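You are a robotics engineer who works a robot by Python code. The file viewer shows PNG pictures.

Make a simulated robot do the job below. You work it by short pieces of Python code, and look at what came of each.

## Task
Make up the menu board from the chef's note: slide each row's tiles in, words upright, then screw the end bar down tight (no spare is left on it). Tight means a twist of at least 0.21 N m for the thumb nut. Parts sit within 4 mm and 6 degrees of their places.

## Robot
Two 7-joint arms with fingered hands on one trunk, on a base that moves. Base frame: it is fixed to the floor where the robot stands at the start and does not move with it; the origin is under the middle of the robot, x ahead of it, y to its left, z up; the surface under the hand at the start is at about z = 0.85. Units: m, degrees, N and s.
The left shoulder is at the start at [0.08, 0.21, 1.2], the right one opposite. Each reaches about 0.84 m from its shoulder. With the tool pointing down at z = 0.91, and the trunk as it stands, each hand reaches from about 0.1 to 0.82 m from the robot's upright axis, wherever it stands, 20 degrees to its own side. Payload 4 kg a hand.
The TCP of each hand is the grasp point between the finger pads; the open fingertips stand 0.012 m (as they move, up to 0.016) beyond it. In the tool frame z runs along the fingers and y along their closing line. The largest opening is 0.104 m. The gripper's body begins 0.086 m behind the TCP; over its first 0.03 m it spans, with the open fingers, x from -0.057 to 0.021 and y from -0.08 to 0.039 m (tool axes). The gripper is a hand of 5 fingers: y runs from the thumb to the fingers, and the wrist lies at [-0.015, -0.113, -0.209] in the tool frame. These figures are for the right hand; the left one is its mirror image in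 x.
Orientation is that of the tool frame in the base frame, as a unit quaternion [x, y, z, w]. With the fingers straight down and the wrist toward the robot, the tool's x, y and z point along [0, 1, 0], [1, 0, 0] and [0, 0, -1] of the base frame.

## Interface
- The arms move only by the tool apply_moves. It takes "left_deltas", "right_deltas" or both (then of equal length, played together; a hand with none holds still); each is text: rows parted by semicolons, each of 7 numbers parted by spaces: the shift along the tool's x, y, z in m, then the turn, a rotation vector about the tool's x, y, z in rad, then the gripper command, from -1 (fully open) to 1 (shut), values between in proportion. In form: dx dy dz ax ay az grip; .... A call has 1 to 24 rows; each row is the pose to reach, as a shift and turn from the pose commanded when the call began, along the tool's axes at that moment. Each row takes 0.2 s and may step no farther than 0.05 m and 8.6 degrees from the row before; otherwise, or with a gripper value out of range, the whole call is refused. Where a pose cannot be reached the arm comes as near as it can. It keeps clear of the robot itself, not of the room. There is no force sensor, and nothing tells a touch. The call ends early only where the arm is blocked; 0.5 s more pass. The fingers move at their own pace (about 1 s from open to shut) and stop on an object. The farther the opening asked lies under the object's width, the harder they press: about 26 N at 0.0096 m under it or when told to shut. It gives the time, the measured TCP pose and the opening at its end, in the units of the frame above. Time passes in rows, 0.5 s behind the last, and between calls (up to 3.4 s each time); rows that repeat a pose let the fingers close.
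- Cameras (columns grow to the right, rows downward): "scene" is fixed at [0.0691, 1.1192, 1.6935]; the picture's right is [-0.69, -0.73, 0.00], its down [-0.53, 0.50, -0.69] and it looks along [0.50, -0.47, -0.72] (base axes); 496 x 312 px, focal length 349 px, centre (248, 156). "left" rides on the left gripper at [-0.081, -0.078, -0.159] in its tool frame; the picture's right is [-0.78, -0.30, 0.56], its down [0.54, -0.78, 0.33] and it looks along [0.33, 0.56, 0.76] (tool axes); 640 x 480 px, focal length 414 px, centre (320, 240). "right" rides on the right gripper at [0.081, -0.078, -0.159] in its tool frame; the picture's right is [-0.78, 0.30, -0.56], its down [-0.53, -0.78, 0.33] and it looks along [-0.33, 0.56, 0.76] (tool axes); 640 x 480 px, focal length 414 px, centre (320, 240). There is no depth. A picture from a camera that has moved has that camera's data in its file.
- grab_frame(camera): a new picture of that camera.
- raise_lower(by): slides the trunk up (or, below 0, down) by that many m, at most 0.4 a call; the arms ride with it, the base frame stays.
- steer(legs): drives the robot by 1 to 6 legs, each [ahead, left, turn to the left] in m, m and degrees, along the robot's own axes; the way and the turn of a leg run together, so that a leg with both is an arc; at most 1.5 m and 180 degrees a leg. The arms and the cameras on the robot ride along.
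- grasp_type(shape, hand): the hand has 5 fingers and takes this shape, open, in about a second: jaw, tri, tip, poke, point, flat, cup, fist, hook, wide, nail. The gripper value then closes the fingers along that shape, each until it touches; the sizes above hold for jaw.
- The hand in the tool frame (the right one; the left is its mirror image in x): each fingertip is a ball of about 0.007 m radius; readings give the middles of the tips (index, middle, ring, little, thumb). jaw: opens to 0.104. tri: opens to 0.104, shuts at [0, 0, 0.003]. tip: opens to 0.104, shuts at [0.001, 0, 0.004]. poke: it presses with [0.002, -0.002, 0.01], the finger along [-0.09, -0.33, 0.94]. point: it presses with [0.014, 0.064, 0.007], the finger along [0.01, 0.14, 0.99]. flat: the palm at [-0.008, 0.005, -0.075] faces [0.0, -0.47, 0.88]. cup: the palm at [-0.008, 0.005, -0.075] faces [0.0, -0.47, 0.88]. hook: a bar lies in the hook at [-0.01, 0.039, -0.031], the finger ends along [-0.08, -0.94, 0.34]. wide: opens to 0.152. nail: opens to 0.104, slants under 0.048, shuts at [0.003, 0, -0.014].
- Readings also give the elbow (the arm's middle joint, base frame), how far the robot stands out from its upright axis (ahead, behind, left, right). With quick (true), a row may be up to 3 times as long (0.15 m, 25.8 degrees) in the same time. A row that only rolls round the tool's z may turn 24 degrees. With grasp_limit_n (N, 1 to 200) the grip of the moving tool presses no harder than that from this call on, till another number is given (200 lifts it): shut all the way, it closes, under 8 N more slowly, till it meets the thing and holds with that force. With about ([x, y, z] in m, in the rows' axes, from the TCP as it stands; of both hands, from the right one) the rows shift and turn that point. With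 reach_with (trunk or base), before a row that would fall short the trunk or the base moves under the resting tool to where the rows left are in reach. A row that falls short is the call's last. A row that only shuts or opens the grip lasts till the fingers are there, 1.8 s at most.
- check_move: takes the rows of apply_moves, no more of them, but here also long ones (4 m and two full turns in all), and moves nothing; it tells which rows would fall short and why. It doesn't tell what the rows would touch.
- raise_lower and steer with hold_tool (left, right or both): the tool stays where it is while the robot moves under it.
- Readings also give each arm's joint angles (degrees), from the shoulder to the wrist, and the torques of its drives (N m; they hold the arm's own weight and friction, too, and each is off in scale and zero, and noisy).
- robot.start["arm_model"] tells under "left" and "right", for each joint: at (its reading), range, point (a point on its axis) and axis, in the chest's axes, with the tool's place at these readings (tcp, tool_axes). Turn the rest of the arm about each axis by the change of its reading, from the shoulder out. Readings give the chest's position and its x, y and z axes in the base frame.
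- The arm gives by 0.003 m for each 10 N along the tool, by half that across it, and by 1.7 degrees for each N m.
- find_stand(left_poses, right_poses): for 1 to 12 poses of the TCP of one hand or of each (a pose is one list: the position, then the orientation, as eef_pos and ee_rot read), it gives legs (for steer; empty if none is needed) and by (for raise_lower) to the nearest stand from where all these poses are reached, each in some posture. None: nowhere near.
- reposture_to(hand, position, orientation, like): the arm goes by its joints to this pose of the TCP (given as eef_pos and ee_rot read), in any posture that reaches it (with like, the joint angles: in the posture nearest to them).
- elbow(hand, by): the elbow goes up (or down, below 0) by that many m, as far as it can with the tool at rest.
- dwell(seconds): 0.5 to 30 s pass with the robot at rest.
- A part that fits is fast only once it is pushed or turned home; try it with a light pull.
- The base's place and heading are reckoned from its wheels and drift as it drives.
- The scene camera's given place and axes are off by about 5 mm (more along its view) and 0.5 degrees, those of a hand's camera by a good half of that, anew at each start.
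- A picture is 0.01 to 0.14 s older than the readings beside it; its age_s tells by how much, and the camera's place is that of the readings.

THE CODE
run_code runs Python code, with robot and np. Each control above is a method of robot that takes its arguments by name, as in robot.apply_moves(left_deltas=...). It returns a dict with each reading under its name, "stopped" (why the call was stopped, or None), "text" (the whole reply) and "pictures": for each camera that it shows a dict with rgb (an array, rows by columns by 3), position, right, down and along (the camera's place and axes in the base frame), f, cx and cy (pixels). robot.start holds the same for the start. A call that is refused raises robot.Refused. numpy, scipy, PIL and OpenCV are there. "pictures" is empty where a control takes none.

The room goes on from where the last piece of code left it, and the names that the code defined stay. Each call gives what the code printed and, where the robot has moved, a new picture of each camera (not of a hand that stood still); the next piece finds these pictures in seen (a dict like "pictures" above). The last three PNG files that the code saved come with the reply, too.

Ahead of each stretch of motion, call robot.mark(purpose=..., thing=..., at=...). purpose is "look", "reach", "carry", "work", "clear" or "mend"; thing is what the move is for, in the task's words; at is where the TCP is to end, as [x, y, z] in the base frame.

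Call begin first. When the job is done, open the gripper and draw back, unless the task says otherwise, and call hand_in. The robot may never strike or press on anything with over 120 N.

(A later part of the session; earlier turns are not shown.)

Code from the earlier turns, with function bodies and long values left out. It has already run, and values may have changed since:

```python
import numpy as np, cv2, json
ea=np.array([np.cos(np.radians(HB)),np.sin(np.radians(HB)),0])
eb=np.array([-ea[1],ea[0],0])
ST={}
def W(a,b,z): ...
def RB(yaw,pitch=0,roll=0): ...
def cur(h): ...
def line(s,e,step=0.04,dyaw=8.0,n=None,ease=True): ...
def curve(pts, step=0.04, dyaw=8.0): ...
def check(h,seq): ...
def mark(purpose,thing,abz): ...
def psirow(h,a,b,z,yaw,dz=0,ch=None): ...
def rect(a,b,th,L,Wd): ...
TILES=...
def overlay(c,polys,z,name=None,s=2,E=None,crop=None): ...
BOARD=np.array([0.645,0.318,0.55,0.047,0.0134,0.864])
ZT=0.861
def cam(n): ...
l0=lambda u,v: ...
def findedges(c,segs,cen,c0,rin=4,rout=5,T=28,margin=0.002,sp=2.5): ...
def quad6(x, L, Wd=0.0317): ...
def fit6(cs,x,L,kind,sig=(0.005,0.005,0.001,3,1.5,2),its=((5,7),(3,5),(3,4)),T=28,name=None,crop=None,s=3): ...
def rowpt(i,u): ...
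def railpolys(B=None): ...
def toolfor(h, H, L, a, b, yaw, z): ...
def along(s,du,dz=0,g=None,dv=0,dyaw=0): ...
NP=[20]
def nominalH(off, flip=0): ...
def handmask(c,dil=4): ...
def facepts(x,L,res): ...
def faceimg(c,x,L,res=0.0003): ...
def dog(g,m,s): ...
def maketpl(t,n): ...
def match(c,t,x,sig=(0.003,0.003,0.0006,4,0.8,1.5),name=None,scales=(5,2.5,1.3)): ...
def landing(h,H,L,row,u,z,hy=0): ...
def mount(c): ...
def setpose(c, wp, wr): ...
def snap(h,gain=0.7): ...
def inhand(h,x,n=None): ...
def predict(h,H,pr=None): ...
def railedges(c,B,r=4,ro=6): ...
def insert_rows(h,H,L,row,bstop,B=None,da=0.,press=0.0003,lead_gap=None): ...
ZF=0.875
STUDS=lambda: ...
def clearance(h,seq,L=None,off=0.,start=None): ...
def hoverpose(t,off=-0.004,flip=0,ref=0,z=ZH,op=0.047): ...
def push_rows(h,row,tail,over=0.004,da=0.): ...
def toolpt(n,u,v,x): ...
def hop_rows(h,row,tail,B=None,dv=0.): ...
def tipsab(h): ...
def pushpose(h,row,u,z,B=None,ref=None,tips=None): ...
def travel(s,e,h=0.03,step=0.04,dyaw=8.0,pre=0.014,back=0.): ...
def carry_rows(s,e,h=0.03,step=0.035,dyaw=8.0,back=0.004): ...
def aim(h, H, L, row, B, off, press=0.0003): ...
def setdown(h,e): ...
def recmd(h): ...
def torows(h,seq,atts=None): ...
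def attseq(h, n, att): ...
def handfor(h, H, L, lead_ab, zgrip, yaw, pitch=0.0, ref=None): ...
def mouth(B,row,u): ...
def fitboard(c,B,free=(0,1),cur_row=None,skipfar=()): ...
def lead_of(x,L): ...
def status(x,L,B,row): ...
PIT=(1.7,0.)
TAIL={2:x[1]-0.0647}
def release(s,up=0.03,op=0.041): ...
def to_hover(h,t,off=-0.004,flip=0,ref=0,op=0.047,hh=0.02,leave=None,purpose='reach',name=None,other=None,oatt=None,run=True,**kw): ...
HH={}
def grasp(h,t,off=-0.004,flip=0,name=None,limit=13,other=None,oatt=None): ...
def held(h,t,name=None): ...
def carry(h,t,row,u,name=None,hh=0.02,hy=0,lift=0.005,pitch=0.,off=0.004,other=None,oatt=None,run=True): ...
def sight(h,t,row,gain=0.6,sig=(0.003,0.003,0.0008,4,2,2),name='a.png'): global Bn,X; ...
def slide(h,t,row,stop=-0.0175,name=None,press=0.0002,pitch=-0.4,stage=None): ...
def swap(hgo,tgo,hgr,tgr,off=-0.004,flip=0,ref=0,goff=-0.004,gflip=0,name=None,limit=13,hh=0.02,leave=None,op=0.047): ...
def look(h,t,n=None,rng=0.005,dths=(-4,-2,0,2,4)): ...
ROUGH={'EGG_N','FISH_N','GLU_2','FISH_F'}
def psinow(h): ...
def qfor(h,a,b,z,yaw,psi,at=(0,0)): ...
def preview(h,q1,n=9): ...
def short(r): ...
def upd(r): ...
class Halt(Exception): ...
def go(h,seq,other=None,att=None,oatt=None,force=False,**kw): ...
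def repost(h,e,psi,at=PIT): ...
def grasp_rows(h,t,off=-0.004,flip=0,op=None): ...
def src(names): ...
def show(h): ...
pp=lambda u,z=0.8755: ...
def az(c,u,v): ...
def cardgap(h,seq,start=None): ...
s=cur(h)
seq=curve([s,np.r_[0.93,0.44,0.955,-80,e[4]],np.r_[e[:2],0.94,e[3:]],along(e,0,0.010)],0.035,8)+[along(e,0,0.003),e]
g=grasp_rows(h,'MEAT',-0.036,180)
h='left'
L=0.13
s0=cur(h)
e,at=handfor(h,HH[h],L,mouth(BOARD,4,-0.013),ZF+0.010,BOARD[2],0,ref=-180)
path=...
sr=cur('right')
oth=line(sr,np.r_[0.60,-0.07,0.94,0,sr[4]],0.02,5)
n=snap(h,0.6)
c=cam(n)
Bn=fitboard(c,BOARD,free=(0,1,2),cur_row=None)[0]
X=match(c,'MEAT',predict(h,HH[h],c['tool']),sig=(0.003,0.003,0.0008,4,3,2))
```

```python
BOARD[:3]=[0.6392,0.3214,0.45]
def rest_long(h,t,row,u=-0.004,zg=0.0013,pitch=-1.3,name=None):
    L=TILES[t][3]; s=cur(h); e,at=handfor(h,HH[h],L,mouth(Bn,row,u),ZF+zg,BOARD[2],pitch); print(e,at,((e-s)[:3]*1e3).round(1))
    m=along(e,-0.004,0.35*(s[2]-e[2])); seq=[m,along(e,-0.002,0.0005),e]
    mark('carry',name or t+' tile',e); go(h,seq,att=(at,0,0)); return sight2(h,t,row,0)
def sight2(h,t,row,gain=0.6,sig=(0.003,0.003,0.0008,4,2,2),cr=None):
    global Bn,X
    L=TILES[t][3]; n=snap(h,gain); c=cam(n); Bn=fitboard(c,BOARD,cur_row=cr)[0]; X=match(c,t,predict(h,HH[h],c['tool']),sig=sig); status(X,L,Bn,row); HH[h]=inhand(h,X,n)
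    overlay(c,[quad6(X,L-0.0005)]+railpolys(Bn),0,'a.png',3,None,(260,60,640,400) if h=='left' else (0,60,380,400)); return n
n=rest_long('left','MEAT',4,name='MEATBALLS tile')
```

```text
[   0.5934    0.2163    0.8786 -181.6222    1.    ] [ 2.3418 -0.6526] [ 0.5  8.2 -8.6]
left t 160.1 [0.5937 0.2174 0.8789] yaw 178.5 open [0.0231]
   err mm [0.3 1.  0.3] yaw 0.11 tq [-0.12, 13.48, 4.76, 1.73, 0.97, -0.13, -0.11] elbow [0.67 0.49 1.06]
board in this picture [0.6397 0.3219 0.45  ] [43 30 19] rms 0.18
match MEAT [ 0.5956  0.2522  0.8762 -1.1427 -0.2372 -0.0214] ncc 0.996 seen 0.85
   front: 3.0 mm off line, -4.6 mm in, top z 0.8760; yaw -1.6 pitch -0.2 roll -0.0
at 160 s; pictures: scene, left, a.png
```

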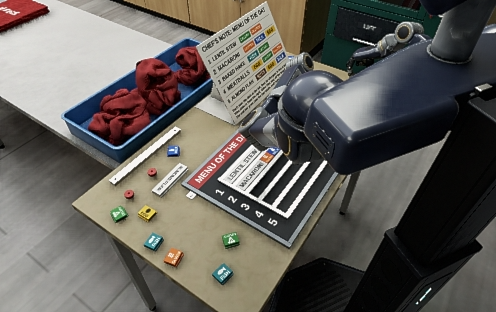

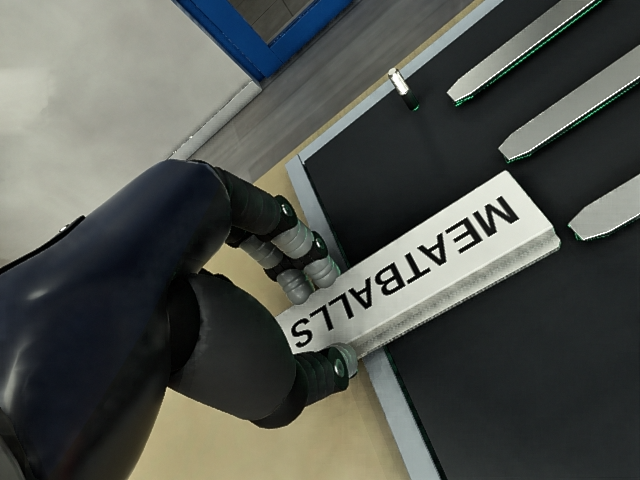

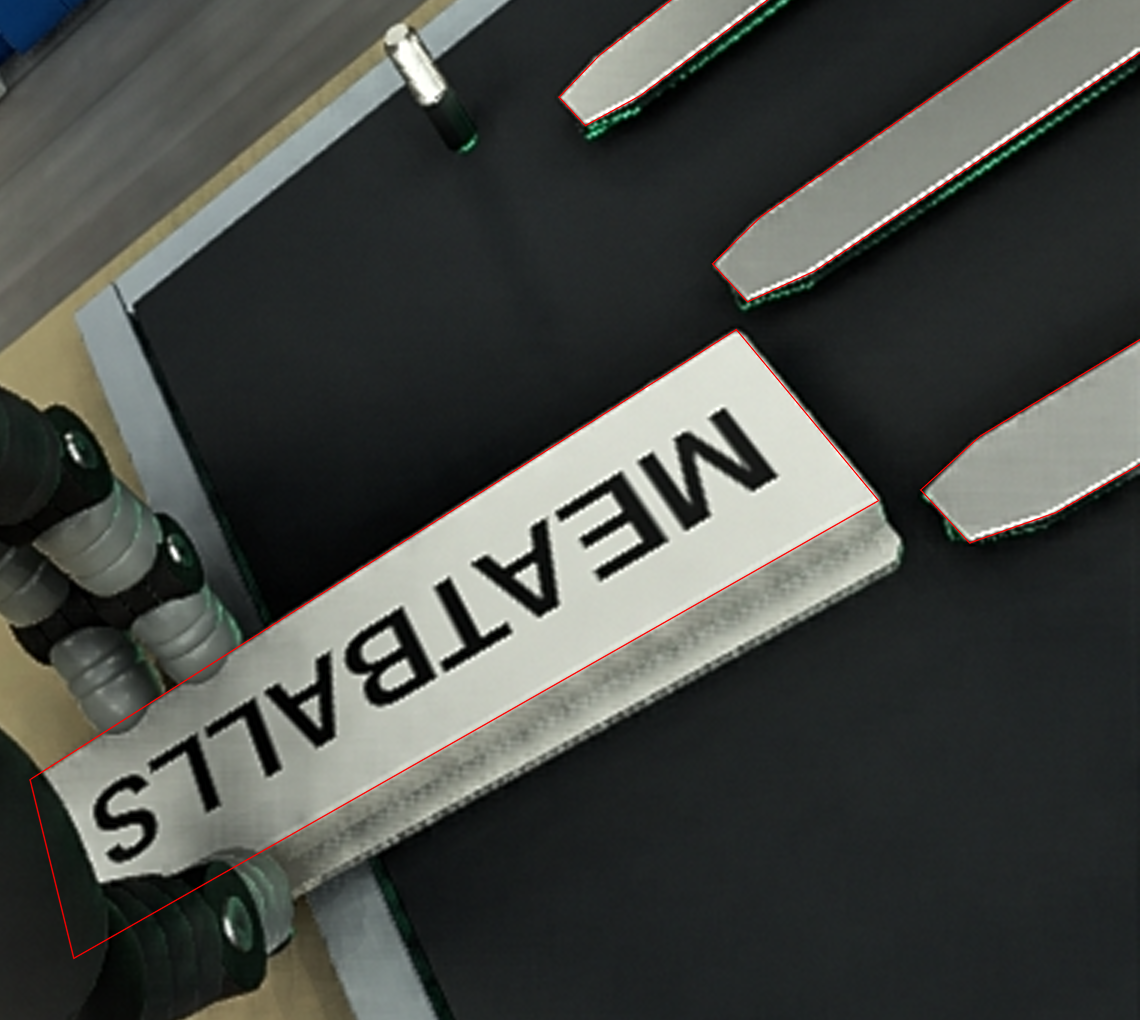

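```python
h='left'; s=cur(h); e=along(s,0,0.0005,dv=-0.0003,dyaw=1.55)
mark('work','MEATBALLS tile',along(e,0.086))
go(h,[e,along(e,0.002)]); n=sight2(h,'MEAT',4,0)
off=status(X,0.13,Bn,4)
if abs(off)<0.0013:
    e=along(cur(h),0,dv=-off*0.7); go(h,[along(e,d) for d in (0.003,0.007,0.011,0.015)]); n=sight2(h,'MEAT',4,0,cr=None)
```

```text
left t 160.7 [0.5929 0.2183 0.8782] yaw 180.0 open [0.0231]
   err mm [-0.2 -0.1 -0.9] yaw 0.03 tq [0.05, 12.9, 4.56, 2.11, 0.99, -0.14, -0.02] elbow [0.67 0.5  1.06]
board in this picture [0.6405 0.3214 0.45  ] [41 35 20] rms 0.42
match MEAT [ 0.5942  0.2529  0.8758  0.178  -0.3172  0.0943] ncc 0.996 seen 0.85
   front: -0.6 mm off line, -3.4 mm in, top z 0.8755; yaw -0.3 pitch -0.3 roll 0.1
   front: -0.6 mm off line, -3.4 mm in, top z 0.8755; yaw -0.3 pitch -0.3 roll 0.1
left t 161.9 [0.593  0.2323 0.8806] yaw 179.9 open [0.0231]
   err mm [-0.4 -1.1  1.5] yaw -0.04 tq [-0.02, 12.36, 4.64, 1.81, 0.96, -0.14, -0.01] elbow [0.67 0.51 1.05]
board in this picture [0.6401 0.3216 0.45  ] [62 60 28] rms 0.19
match MEAT [ 0.5943  0.2674  0.8774  0.0469 -0.4008  0.1605] ncc 0.996 seen 0.85
   front: 0.0 mm off line, 10.9 mm in, top z 0.8770; yaw -0.4 pitch -0.4 roll 0.2
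at 162 s; pictures: scene, left, a.png
```

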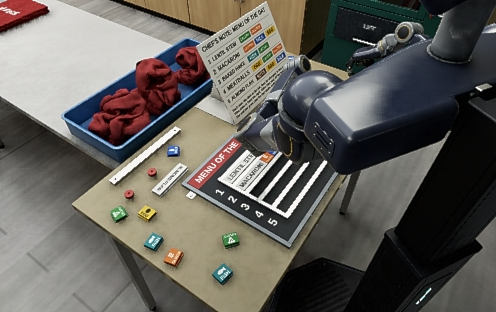

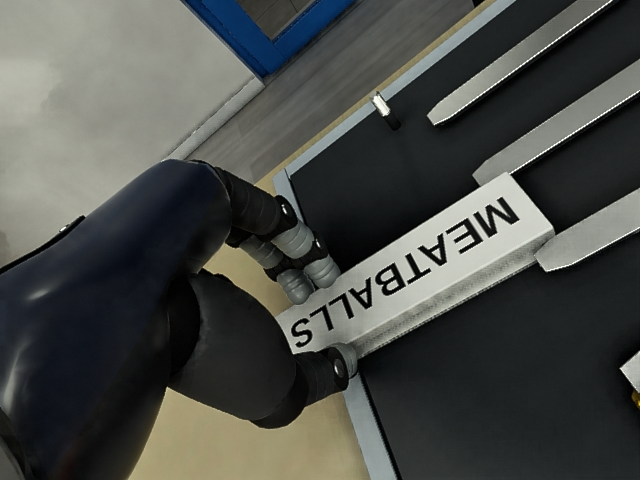

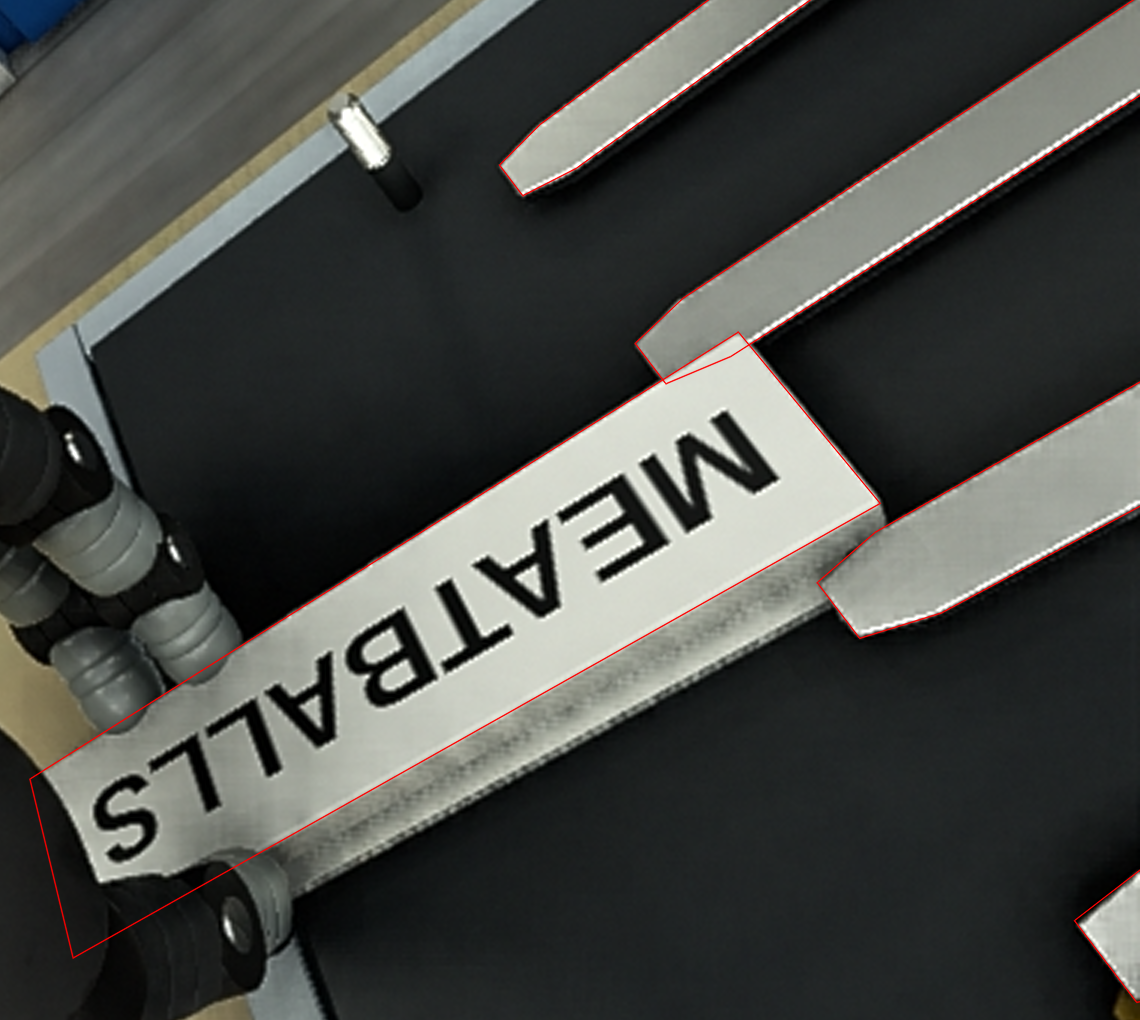

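```python
h='left'; s=cur(h); du=mouth(Bn,4,0)[1]-0.0175-s[1]; print(du)
seq=line(s,along(s,du-0.012,-0.0008),0.010,ease=False)+[along(s,du-d,-0.0009) for d in (0.006,0.002,0)]
print(clearance(h,seq))
go(h,seq); n=sight2(h,'MEAT',4,0,cr=4); TAIL[4]=X[1]-0.1295/2; print(TAIL,(TAIL[4]-mouth(Bn,4,0)[1])*1e3)
```

```text
0.07042372428175525
   rows 9 stud clearance 38.1 mm (row 7), over tiles 9000.0 mm (row None)
0.038139786804427527
left t 164.0 [0.5923 0.3037 0.8784] yaw 179.8 open [0.0232]
   err mm [-0.5 -0.1  0.2] yaw -0.13 tq [0.07, 10.03, 4.38, 1.83, 0.96, -0.25, -0.1] elbow [0.66 0.58 1.02]
board in this picture [0.6404 0.3216 0.45  ] [128 123  15] rms 0.39
match MEAT [ 0.5936  0.3385  0.8759 -0.3311 -0.0173  0.0315] ncc 0.994 seen 0.85
   front: 0.1 mm off line, 82.0 mm in, top z 0.8758; yaw -0.8 pitch -0.0 roll 0.0
{2: np.float64(0.28516327594544927), 4: np.float64(0.2737632057243282)} -47.50136386675585
at 164 s; pictures: scene, left, a.png
```

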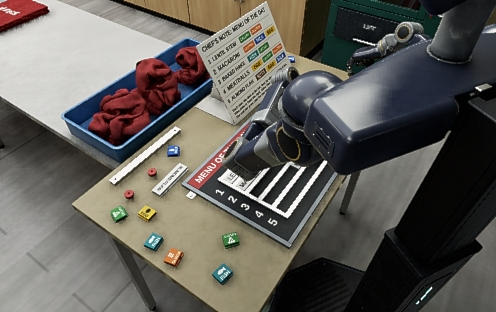

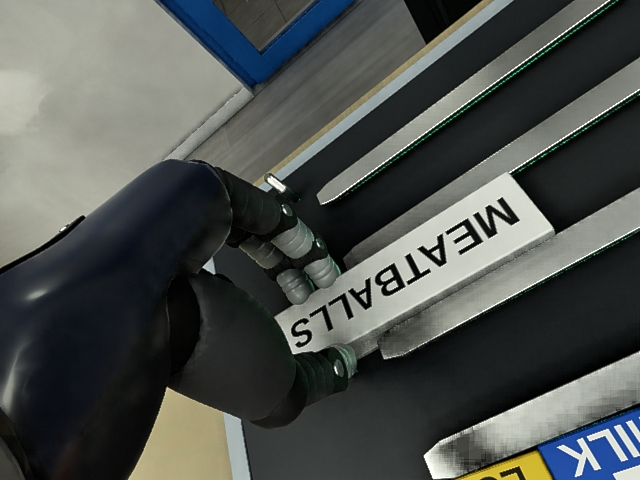

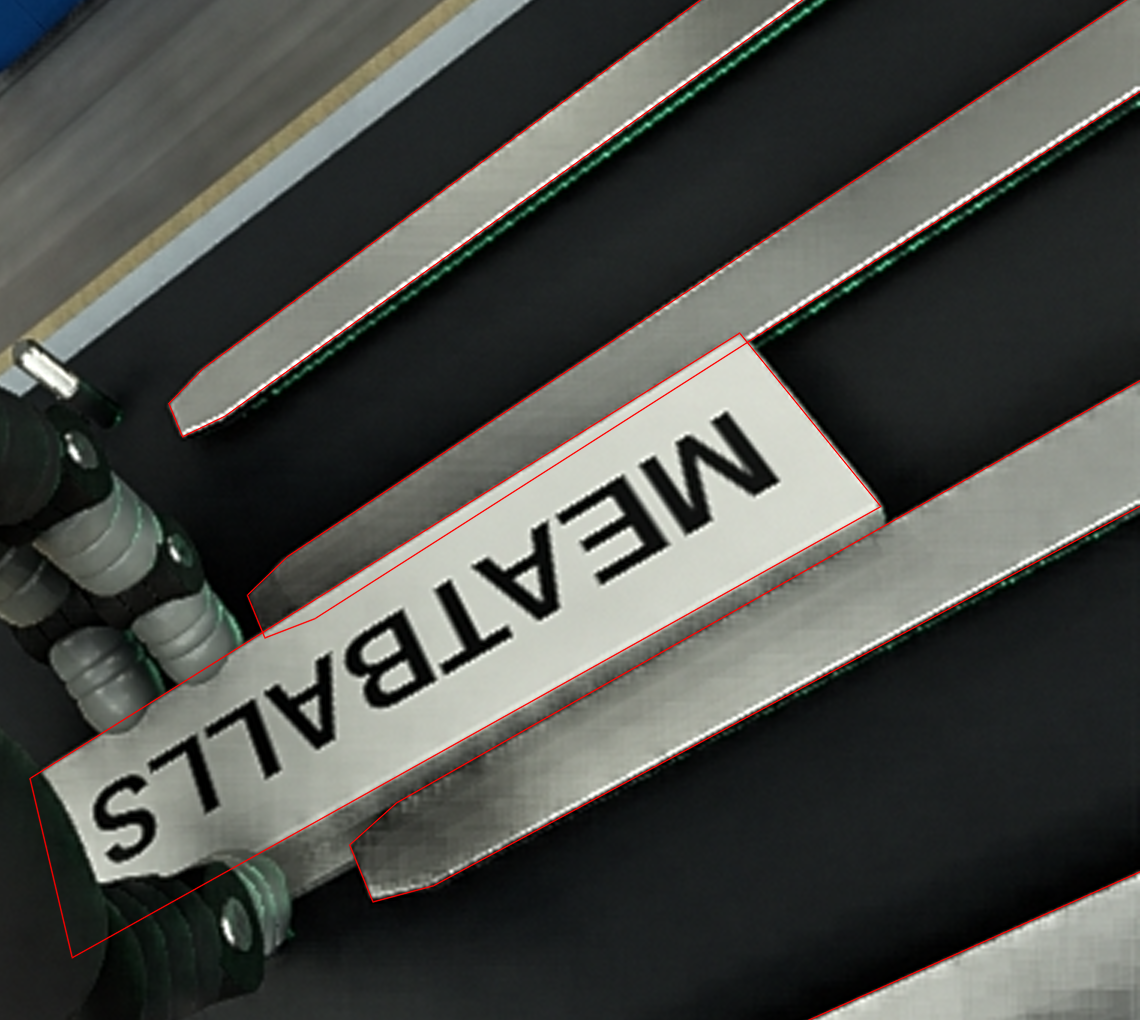

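```python
Bh=fitboard(cam(n),BOARD,free=(0,1,2),cur_row=4)[0]
BOARD[:3]=[0.6398,0.3215,0.5*(Bh[2]+0.35)]; print(BOARD)
h='left'; s=cur(h); seq=release(s); e=hoverpose('CEL_F',-0.004,0,70); print(e)
p=along(e,0,0.010)
seq+=curve([seq[-1],np.r_[seq[-1][:2],0.95,-172,e[4]],np.r_[0.74,0.40,0.955,-110,e[4]],np.r_[0.84,0.6,0.95,-20,e[4]],np.r_[e[:2],0.94,e[3]-5,e[4]],p],0.04,8.3)+[along(e,0,0.0035),e]
er,atr=handfor('right',HH['right'],0.04,mouth(BOARD,4,TAIL[4]-0.3215-0.009),ZF+0.005,BOARD[2],0,ref=0); sr=cur('right')
oth=travel(sr,er,0.0,0.03,back=0.004); k=len(seq)-len(oth); oth=[sr]*k+oth; print(len(seq),k,er,atr)
print(clearance(h,seq),cardgap(h,seq),clearance('right',oth,0.04,-0.004)); check(h,seq)
for i in range(0,len(seq),4): print(seq[i].round(3),oth[i].round(3),psirow(h,*seq[i][:4]))
```

```text
board in this picture [0.6404 0.3216 0.4846] [126 125  14] rms 0.37
[0.6398 0.3215 0.4173 0.0458 0.0128 0.8715]
[ 0.9223  0.8247  0.893  71.4692  0.0962]
37 23 [ 0.5957  0.2402  0.8827 -2.6919  1.    ] [1.8532 0.2087]
   rows 37 stud clearance 32.1 mm (row 1), over tiles 38.0 mm (row 6)
   card gap 166 mm (row 16)
   rows 37 stud clearance 73.8 mm (row 37), over tiles 9000.0 mm (row None)
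0.03208645766794709 0.166305397266787 0.07378298349131485
every row is in reach
left fingertips at the last pose, as now bent (base frame): [[0.733, 1.022, 0.89], [0.717, 1.024, 0.891], [0.697, 0.999, 0.958], [0.685, 0.998, 0.963], [0.72, 0.982, 0.89]]
[   0.593    0.304    0.878 -180.072    0.212] [ 0.6  -0.07  0.94  0.    1.  ] ..........|....012456|799999999864
[   0.611    0.314    0.924 -167.943    0.157] [ 0.6  -0.07  0.94  0.    1.  ] ..........|....012456|899999999863
[   0.667    0.37     0.941 -135.473    0.12 ] [ 0.6  -0.07  0.94  0.    1.  ] ..........|...0235689|999999999974
[   0.718    0.434    0.946 -103.003    0.107] [ 0.6  -0.07  0.94  0.    1.  ] ..........|.013457899|999999999875
[  0.764   0.502   0.947 -70.533   0.101] [ 0.6  -0.07  0.94  0.    1.  ] ........01|2345665544|445556678865
[  0.807   0.573   0.946 -38.063   0.098] [ 0.6  -0.07  0.94  0.    1.  ] 4332223334|5565321100|111122334565
[ 0.845  0.647  0.942 -5.593  0.097] [ 0.599 -0.026  0.94  -0.383  1.   ] 9988777777|7884210000|000011233455
[ 0.881  0.723  0.935 26.877  0.096] [ 0.598  0.09   0.937 -1.402  1.   ] 9999999999|8888643222|222223344566
[ 0.913  0.8    0.921 59.347  0.096] [ 0.596  0.204  0.922 -2.412  1.   ] 9999999998|8776666665|555555566776
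[ 0.922  0.825  0.893 71.469  0.096] [ 0.596  0.24   0.883 -2.692  1.   ] 9999999999|8877766667|666666778875
at 164 s; pictures: scene
```

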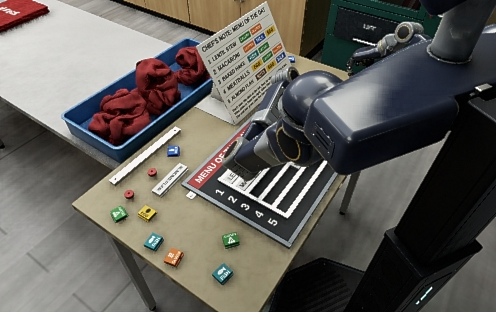

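```python
seq=release(s)
seq+=curve([seq[-1],np.r_[seq[-1][:2],0.95,-172,e[4]],np.r_[0.86,0.40,0.955,-115,e[4]],np.r_[0.99,0.58,0.95,-25,e[4]],np.r_[e[:2],0.94,e[3]-5,e[4]],p],0.04,8.3)+[along(e,0,0.0035),e]
oth=travel(sr,er,0.0,0.03,back=0.004); k=len(seq)-len(oth); oth=[sr]*k+oth
for i in range(0,len(seq),3): print(seq[i].round(3),psirow(h,*seq[i][:4]))
print(clearance(h,seq),cardgap(h,seq)); r=check(h,seq)
```

```text
[   0.593    0.304    0.878 -180.072    0.212] ..........|....012456|799999999864
[   0.601    0.303    0.914 -176.068    0.182] ..........|.....12346|789999999864
[   0.676    0.342    0.936 -151.715    0.132] ..........|....013467|899999999853
[   0.742    0.387    0.943 -127.362    0.115] ..........|...1235679|999999999863
[   0.796    0.435    0.946 -103.009    0.106] ..........|.023457899|999999999974
[  0.84    0.485   0.947 -78.656   0.102] 0......001|2345689999|999999999876
[  0.874   0.537   0.947 -54.303   0.099] 3322222334|5567899987|777777889876
[  0.9     0.591   0.945 -29.95    0.097] 7766666666|7789998765|555556667876
[ 0.918  0.646  0.941 -5.597  0.097] 9999998888|9999987655|444455566776
[ 0.928  0.703  0.937 18.756  0.096] 9999999999|9999987655|544455566776
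[ 0.931  0.76   0.929 43.108  0.096] 9999999999|9888888765|555555667776
[ 0.924  0.817  0.913 67.461  0.096] 9999999999|8776666666|666666677876
[ 0.922  0.825  0.893 71.469  0.096] 9999999999|8877766667|666666778875
   rows 37 stud clearance 32.1 mm (row 1), over tiles 38.6 mm (row 6)
   card gap 113 mm (row 15)
0.03208645766794709 0.11261543710594078
every row is in reach
left fingertips at the last pose, as now bent (base frame): [[0.733, 1.022, 0.89], [0.717, 1.024, 0.891], [0.697, 0.999, 0.958], [0.685, 0.998, 0.963], [0.72, 0.982, 0.89]]
at 164 s; pictures: scene
```

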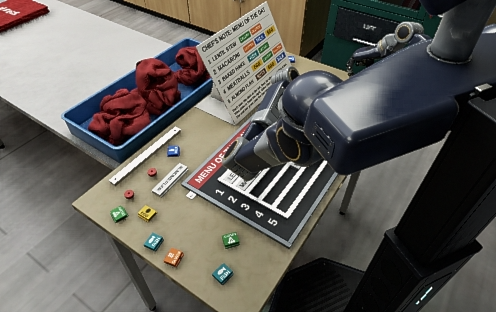

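```python
mark('reach','CELERY tile',e); go('left',seq,other=oth,att=(PIT,3,len(seq)-3),oatt=(atr,k,len(seq)-3))
n=snap('left'); ROUGH.add('CEL_F'); look('left','CEL_F',n); maketpl('CEL_F',n); nCELF=n
overlay(cam(n),[rect(*TILES['CEL_F'][:4],0.032)],ZT,'b.png',2)
sight('right','EGG_R',4)
```

```text
left t 174.4 [0.9213 0.8237 0.8927] yaw 71.3 open [0.0458]
   err mm [-1.1 -1.  -0.3] yaw -0.18 tq [-0.41, 11.71, 1.97, 2.56, -0.83, 0.45, -0.02] elbow [0.59 0.72 0.99]
right t 174.4 [0.5962 0.239  0.8816] yaw -2.4 open [0.0238]
   err mm [ 0.5 -1.1 -1.1] yaw 0.27 tq [-2.68, 2.69, -0.05, 5.18, -0.33, 0.76, 0.11] elbow [0.21 0.14 0.98]
   fused-cmd [-0.6 -1.6 -0.1] rot [ 0.07  0.24 -0.24]
L77 CEL_F [ 0.9185  0.826  71.4692] -> [ 0.9195  0.8263 71.6981  0.0397  0.0315] [27 23 21 22] 0.35
   fused-cmd [ 0.  -1.6 -0.7] rot [-0.13 -0.02  0.21]
board in this picture [0.6389 0.3213 0.4173] [79 33 38] rms 0.29
match EGG_R [ 0.5945  0.2442  0.8797 -0.9685 -1.1955 -0.7343] ncc 0.975 seen 0.80
   front: 1.4 mm off line, -57.1 mm in, top z 0.8793; yaw -1.4 pitch -1.2 roll -0.7
at 174 s; pictures: scene, right, left, b.png, a.png
```

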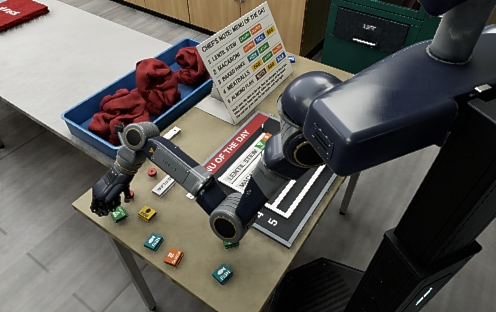

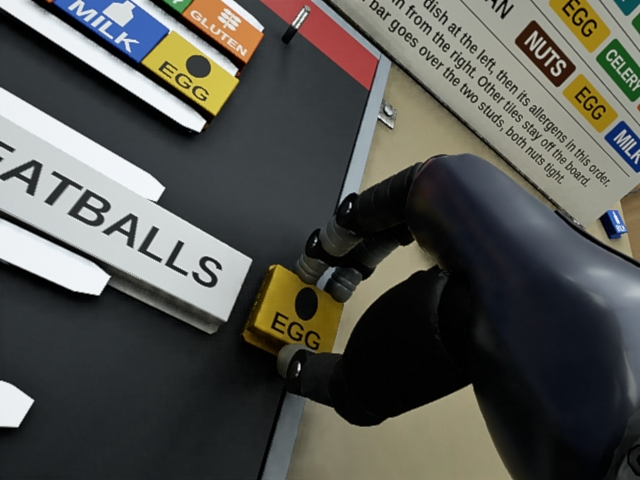

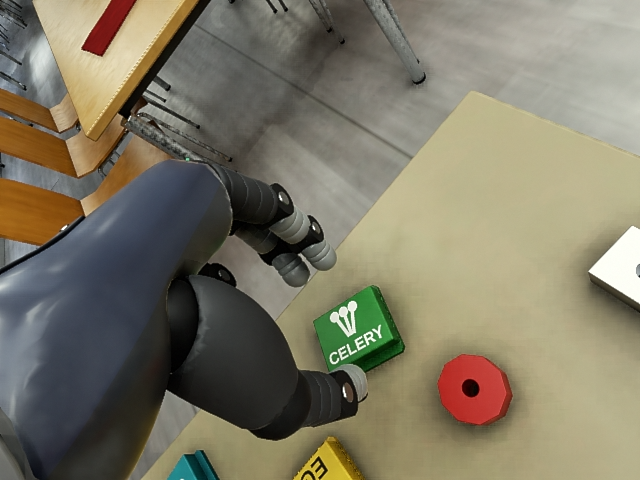

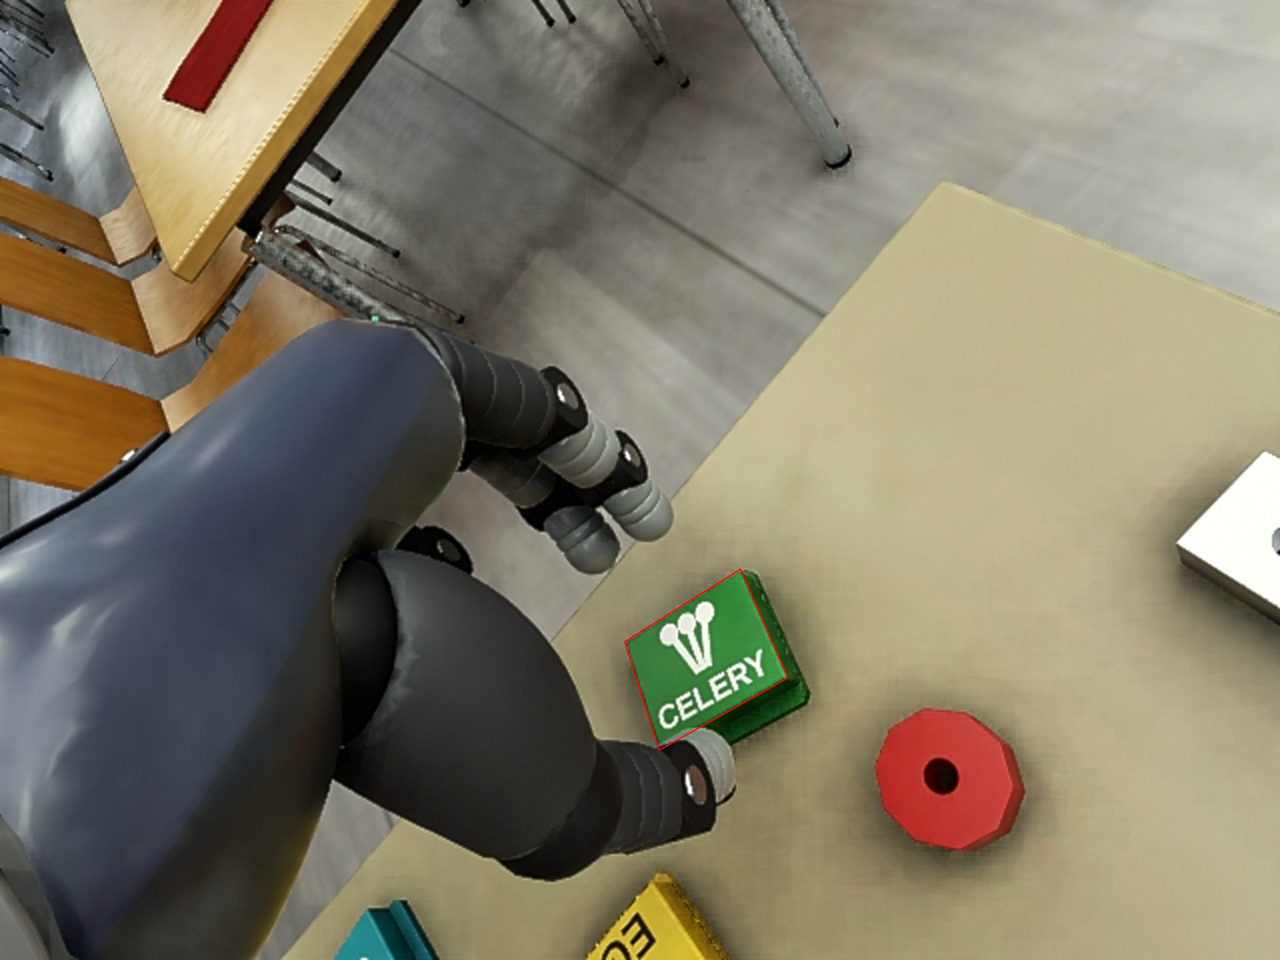

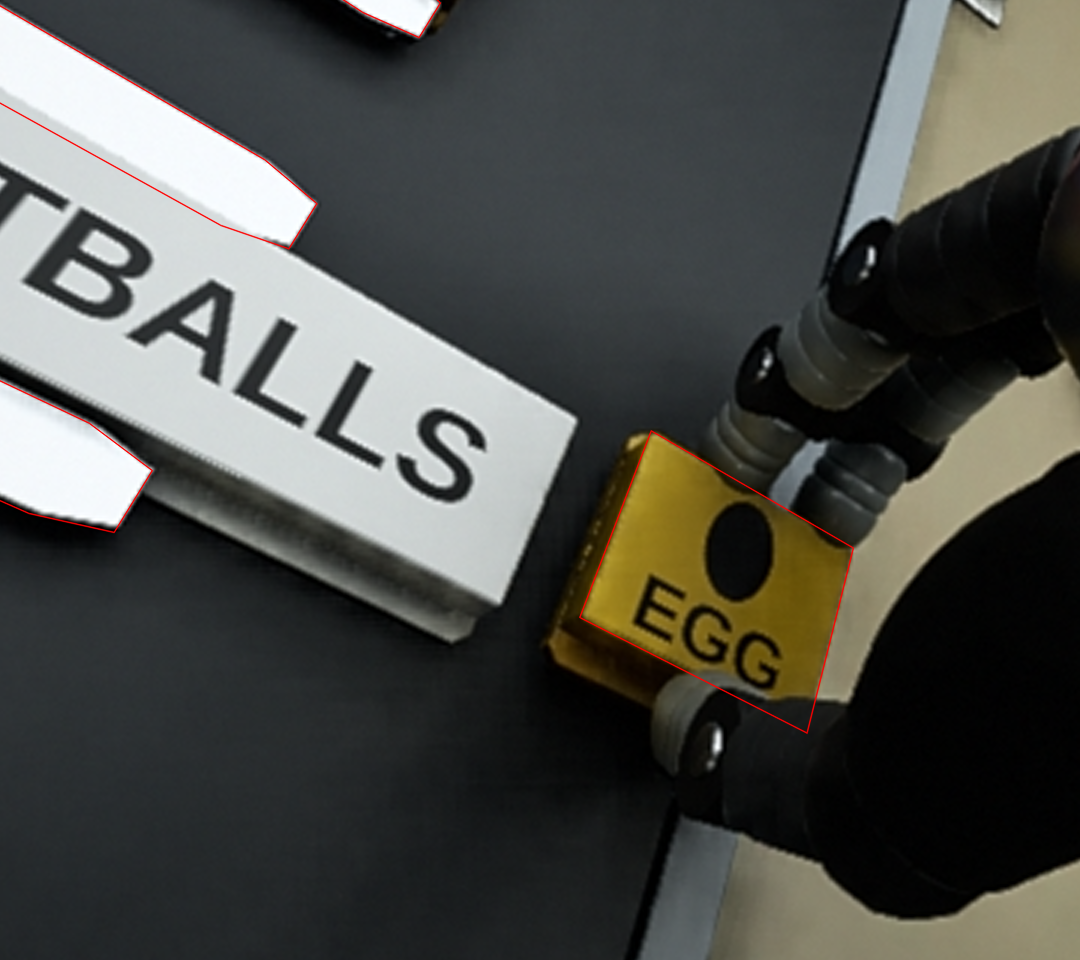

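```python
n=slide('right','EGG_R',4,name='EGG tile',stage=0.010)
```

```text
correction [-0.8 -0.  -5. ] yaw 1.36 att [2.5608 0.9458]
right t 176.0 [0.5939 0.2581 0.8767] yaw -1.0 open [0.0237]
   err mm [-0.9 -1.  -0.6] yaw 0.15 tq [-2.17, 1.37, -0.78, 4.49, -0.03, 0.64, 0.09] elbow [0.2  0.14 0.98]
right t 177.7 [0.5939 0.3021 0.8782] yaw -1.0 open [0.0233]
   err mm [-0.5 -1.4  0.9] yaw 0.15 tq [-2.53, 0.84, -0.82, 4.5, -0.23, 0.56, 0.07] elbow [0.22 0.16 0.97]
board in this picture [0.6379 0.3208 0.4173] [179  61  20] rms 0.94
match EGG_R [ 0.592   0.3076  0.8757  1.2518 -0.4027 -0.6248] ncc 0.975 seen 0.80
   front: -0.5 mm off line, 6.9 mm in, top z 0.8756; yaw 0.8 pitch -0.4 roll -0.6
   tail -32.6 mm from the mouth
at 178 s; pictures: scene, right, a.png
```

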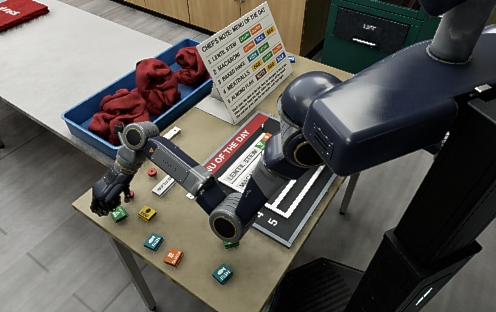

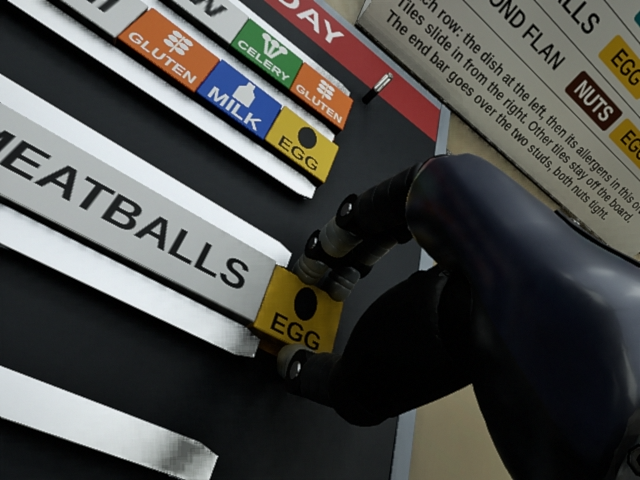

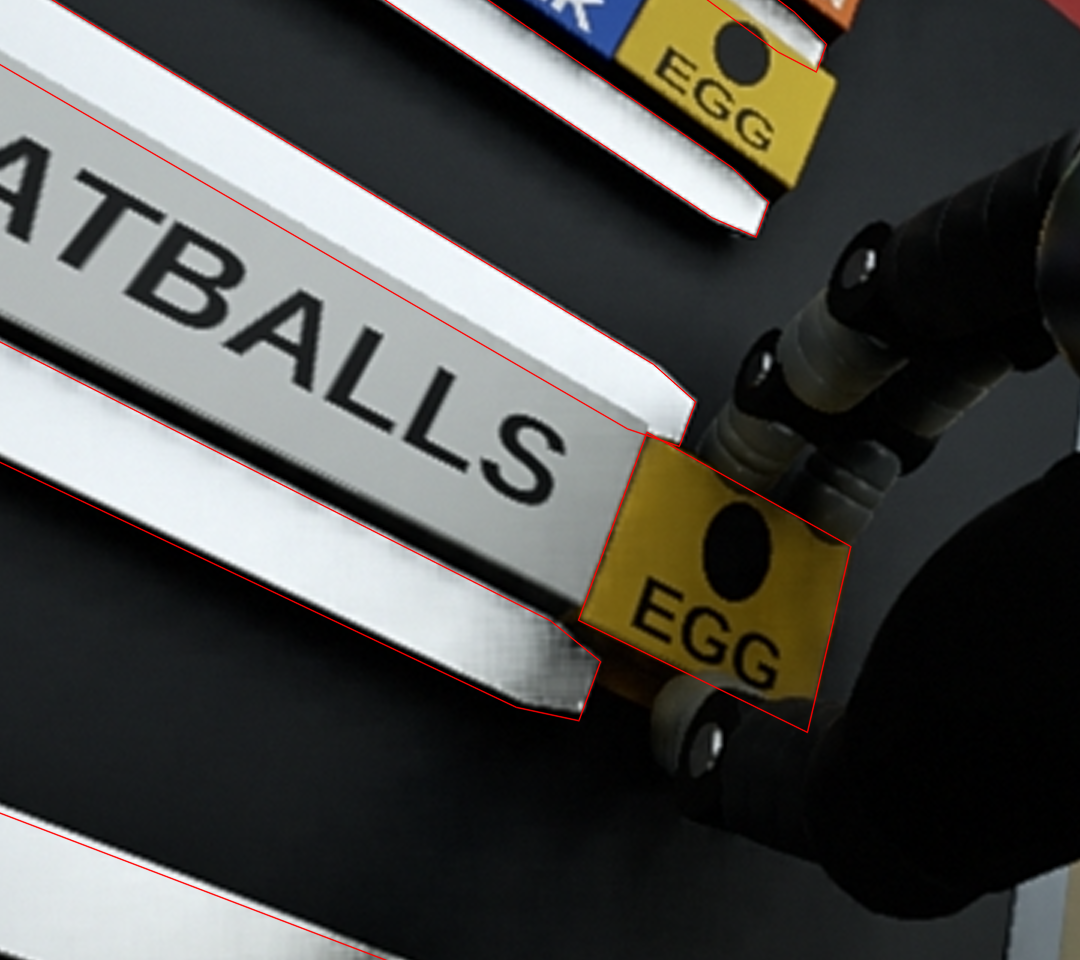

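```python
for ps in [(0.594,0.3,0.88,0),(0.65,0.22,0.92,38),(0.7145,0.1295,0.893,76),(0.7145,0.1295,0.865,76)]: print(ps,psirow('right',*ps))
print(psinow('right'))
X=swap('right','NUTS','left','CEL_F',ref=76,name='CELERY tile',limit=13)
overlay(cam('R%d'%(NP[0]-1)),[rect(*TILES['NUTS'][:4],0.032)],ZT,'a.png',2);
```

```text
(0.594, 0.3, 0.88, 0) ..........|.699999999|999998776542
(0.65, 0.22, 0.92, 38) 3333333345|5678999999|999999999876
(0.7145, 0.1295, 0.893, 76) 2222112222|3345555555|555555555531
(0.7145, 0.1295, 0.865, 76) 3333333334|4555555555|555555555531
23.0
   rows 16 stud clearance 38.2 mm (row 1), over tiles 9000.0 mm (row None)
   rows 16 stud clearance 38.2 mm (row 1), over tiles 9000.0 mm (row None)
right t 181.4 [0.7178 0.1272 0.8928] yaw 75.8 open [0.0443]
   err mm [-0.6 -1.3 -0.2] yaw -0.23 tq [-1.25, 11.85, 0.7, 3.72, 1.2, -0.14, 0.09] elbow [0.4  0.06 1.1 ]
left t 181.4 [0.9244 0.8254 0.8647] yaw 72.0 open [0.0263]
   err mm [1.1 0.3 0.4] yaw 0.29 tq [0.06, 11.27, 1.84, 2.92, -0.89, 0.5, -0.07] elbow [0.58 0.71 0.98]
   fused-cmd [-0.7 -1.7  0.2] rot [-0.16 -0.   -0.27]
R80 NUTS [ 0.7145  0.1295 76.    ] -> [ 0.7153  0.1331 76.2313  0.0389  0.0311] [27 22 29 23] 0.15
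   fused-cmd [1.4 0.3 0.3] rot [-0.1  -0.09  0.27]
match CEL_F [ 0.919   0.825   0.8617 69.3116  0.3729  0.2154] ncc 0.993 seen 0.64
   in hand [ 0.0047 -0.0018  0.0027] [[-0.0094, 0.0184, 0.0047], [0.0083, 0.0198, 0.0036], [-0.0001, -0.0232, 0.0028]]
at 181 s; pictures: scene, right, left, a.png
```

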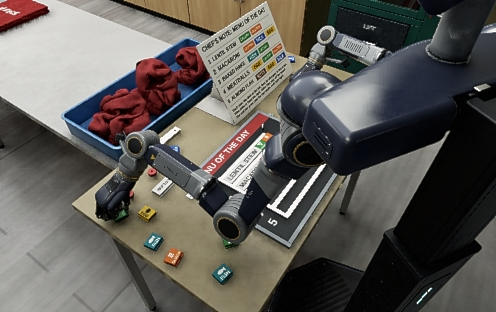

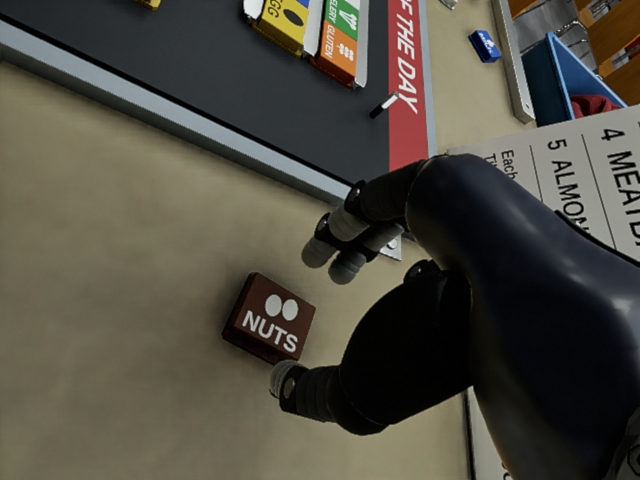

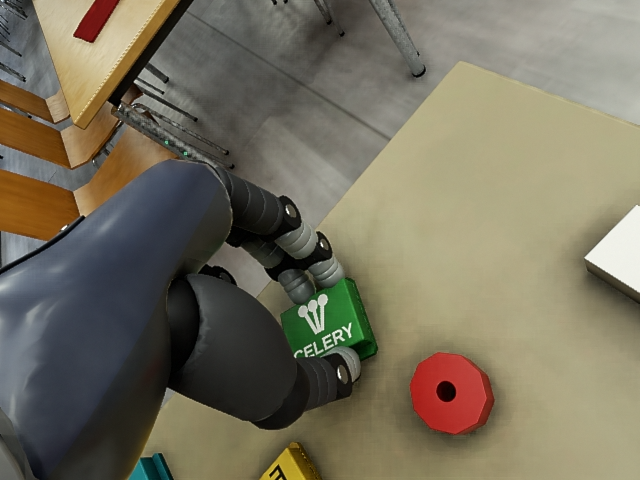

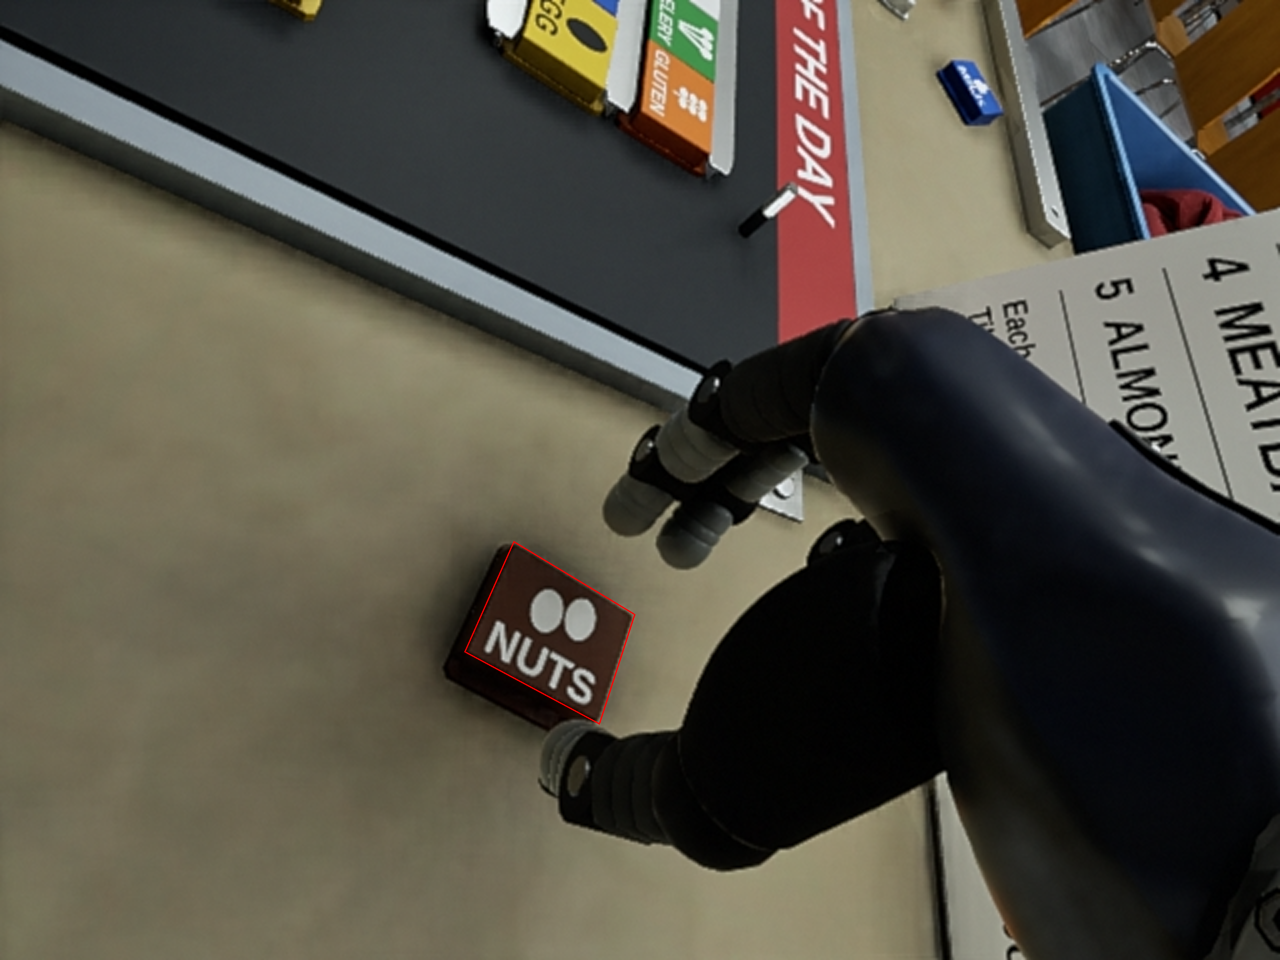

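```python
def carry2(h,t,row,u,via=(),hy=0,lift=0.005,off=0.004,zt=0.945,pr=True):
    L=TILES[t][3]; e,at=handfor(h,HH[h],L,mouth(BOARD,row,u),ZF+lift,BOARD[2],0,ref=hy); s=cur(h)
    seq=[along(s,0,0.005),along(s,0,0.016)]; p=along(e,-0.004,0.014)
    seq+=curve([seq[-1],np.r_[s[:2],zt,s[3],1]]+[np.r_[v[0],v[1],zt,v[2],1] for v in via]+[np.r_[p[:2],zt,e[3],1],p],0.038,8.2)+[along(e,-0.0016,0.005),e]
    if pr:
        for q in seq[::3]: print(q.round(3),psirow(h,*q[:4]))
    cl=min(clearance(h,seq,L,off),cardgap(h,seq)-0.008); return seq,at,cl
seq,at,cl=carry2('left','CEL_F',4,TAIL[4]-0.3213-0.009,via=[(0.85,0.48,10)]); print(psinow('left')); r=check('left',seq)
```

```text
[ 0.924  0.825  0.869 71.835  1.   ] 9999999999|9988877777|666667778865
[ 0.913  0.785  0.911 65.062  1.   ] 9999999998|7665555555|666666778876
[ 0.876  0.684  0.929 49.439  1.   ] 9999999876|5543333333|445678899976
[ 0.831  0.585  0.936 35.715  1.   ] 9999998765|4322111111|223456789876
[ 0.778  0.489  0.938 23.914  1.   ] 9999987643|2110......|001234578875
[ 0.719  0.397  0.936 14.111  1.   ] 4444566432|10........|..0123457876
[0.652 0.311 0.927 6.581 1.   ] 1112245431|0.........|...012456876
[0.596 0.25  0.897 2.951 1.   ] 0001235432|100.......|.00123467875
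   rows 24 stud clearance 66.4 mm (row 24), over tiles 31.7 mm (row 20)
   card gap 143 mm (row 16)
17.0
every row is in reach
left fingertips at the last pose, as now bent (base frame): [[0.547, 0.373, 0.879], [0.545, 0.39, 0.879], [0.512, 0.399, 0.94], [0.508, 0.409, 0.947], [0.505, 0.371, 0.878]]
at 181 s; pictures: scene
```

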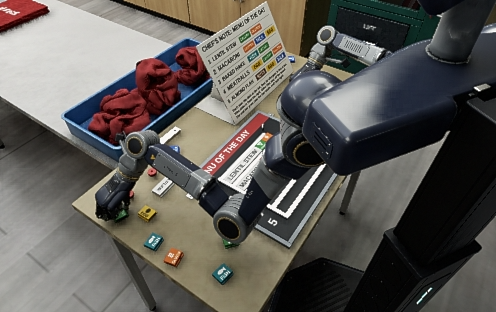

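```python
for ps in ((0.719,0.397,0.936,14),(0.596,0.25,0.885,2),(0.594,0.305,0.878,0),(0.548,0.25,0.885,0),(0.548,0.29,0.878,0),(0.548,0.3,0.876,-20)):
    print(ps,psirow('left',*ps))
    for psi in (-20,-10,0,10):
        q,m,el=qfor('left',*ps,psi,PIT); print('   ',psi,q.round(0),round(m),el.round(2))
print(ST['left_joint angles'])
```

```text
(0.719, 0.397, 0.936, 14) 4444566532|10........|..0123457876
    -20 [-84.  21.  61. 114. -54. -97.  46.] 18 [0.42 0.54 0.97]
    -10 [ -66.   15.   39.  114.  -48. -104.   51.] 11 [0.45 0.57 0.95]
    0 [ -32.   12.    0.  114.  -40. -110.   57.] 5 [0.49 0.59 0.95]
    10 [   3.   15.  -39.  114.  -32. -115.   65.] 0 [0.54 0.61 0.95]
(0.596, 0.25, 0.885, 2) .001134543|2100......|001234567865
    -20 [-90.  27.  43.  89. -57. -97.  68.] 17 [0.4  0.53 0.98]
    -10 [ -76.   23.   24.   89.  -49. -103.   73.] 12 [0.44 0.53 0.97]
    0 [ -58.   22.    0.   89.  -41. -108.   78.] 7 [0.48 0.53 0.96]
    10 [ -41.   23.  -24.   89.  -32. -112.   84.] 3 [0.51 0.53 0.97]
(0.594, 0.305, 0.878, 0) .......033|2100......|.01123566554
    -20 [-110.   20.   62.  101.  -56.  -96.   65.] -3 [0.39 0.58 0.96]
    -10 [ -93.   14.   40.  101.  -49. -102.   70.] 13 [0.43 0.59 0.95]
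    0 [ -59.   11.    0.  101.  -41. -107.   76.] 8 [0.47 0.59 0.95]
    10 [ -24.   14.  -40.  101.  -32. -112.   82.] 3 [0.52 0.59 0.95]
(0.548, 0.25, 0.885, 0) .....02432|10........|..0123457665
    -20 [ -98.   27.   43.   90.  -58. -100.   72.] 9 [0.39 0.54 0.98]
    -10 [ -84.   23.   24.   90.  -50. -106.   77.] 9 [0.42 0.54 0.97]
    0 [ -66.   22.    0.   90.  -42. -111.   82.] 4 [0.46 0.54 0.96]
    10 [ -48.   23.  -24.   90.  -32. -115.   88.] 0 [0.5  0.53 0.97]
(0.548, 0.29, 0.878, 0) .......032|00........|..0123454433
    -20 [-111.   22.   55.   98.  -58. -100.   72.] -4 [0.39 0.58 0.97]
    -10 [ -94.   16.   33.   98.  -50. -106.   76.] 9 [0.43 0.58 0.96]
    0 [ -67.   14.    0.   98.  -42. -112.   82.] 3 [0.47 0.57 0.95]
    10 [ -39.   16.  -33.   98.  -33. -116.   88.] -1 [0.51 0.57 0.96]
(0.548, 0.3, 0.876, -20) .........0|4332111111|122345677653
    -20 [-134.   17.   80.  108.  -51.  -88.   54.] -27 [0.39 0.63 0.96]
    -10 [-123.   10.   63.  108.  -45.  -94.   60.] -16 [0.43 0.63 0.95]
    0 [ -66.    5.    0.  108.  -38. -100.   66.] 15 [0.47 0.62 0.95]
    10 [  -8.   10.  -63.  108.  -31. -104.   73.] 11 [0.52 0.61 0.95]
[65.2, 30.3, -31.6, 77.6, -20.1, -88.4, 66.1]
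at 181 s; pictures: none, as the robot has not moved
```

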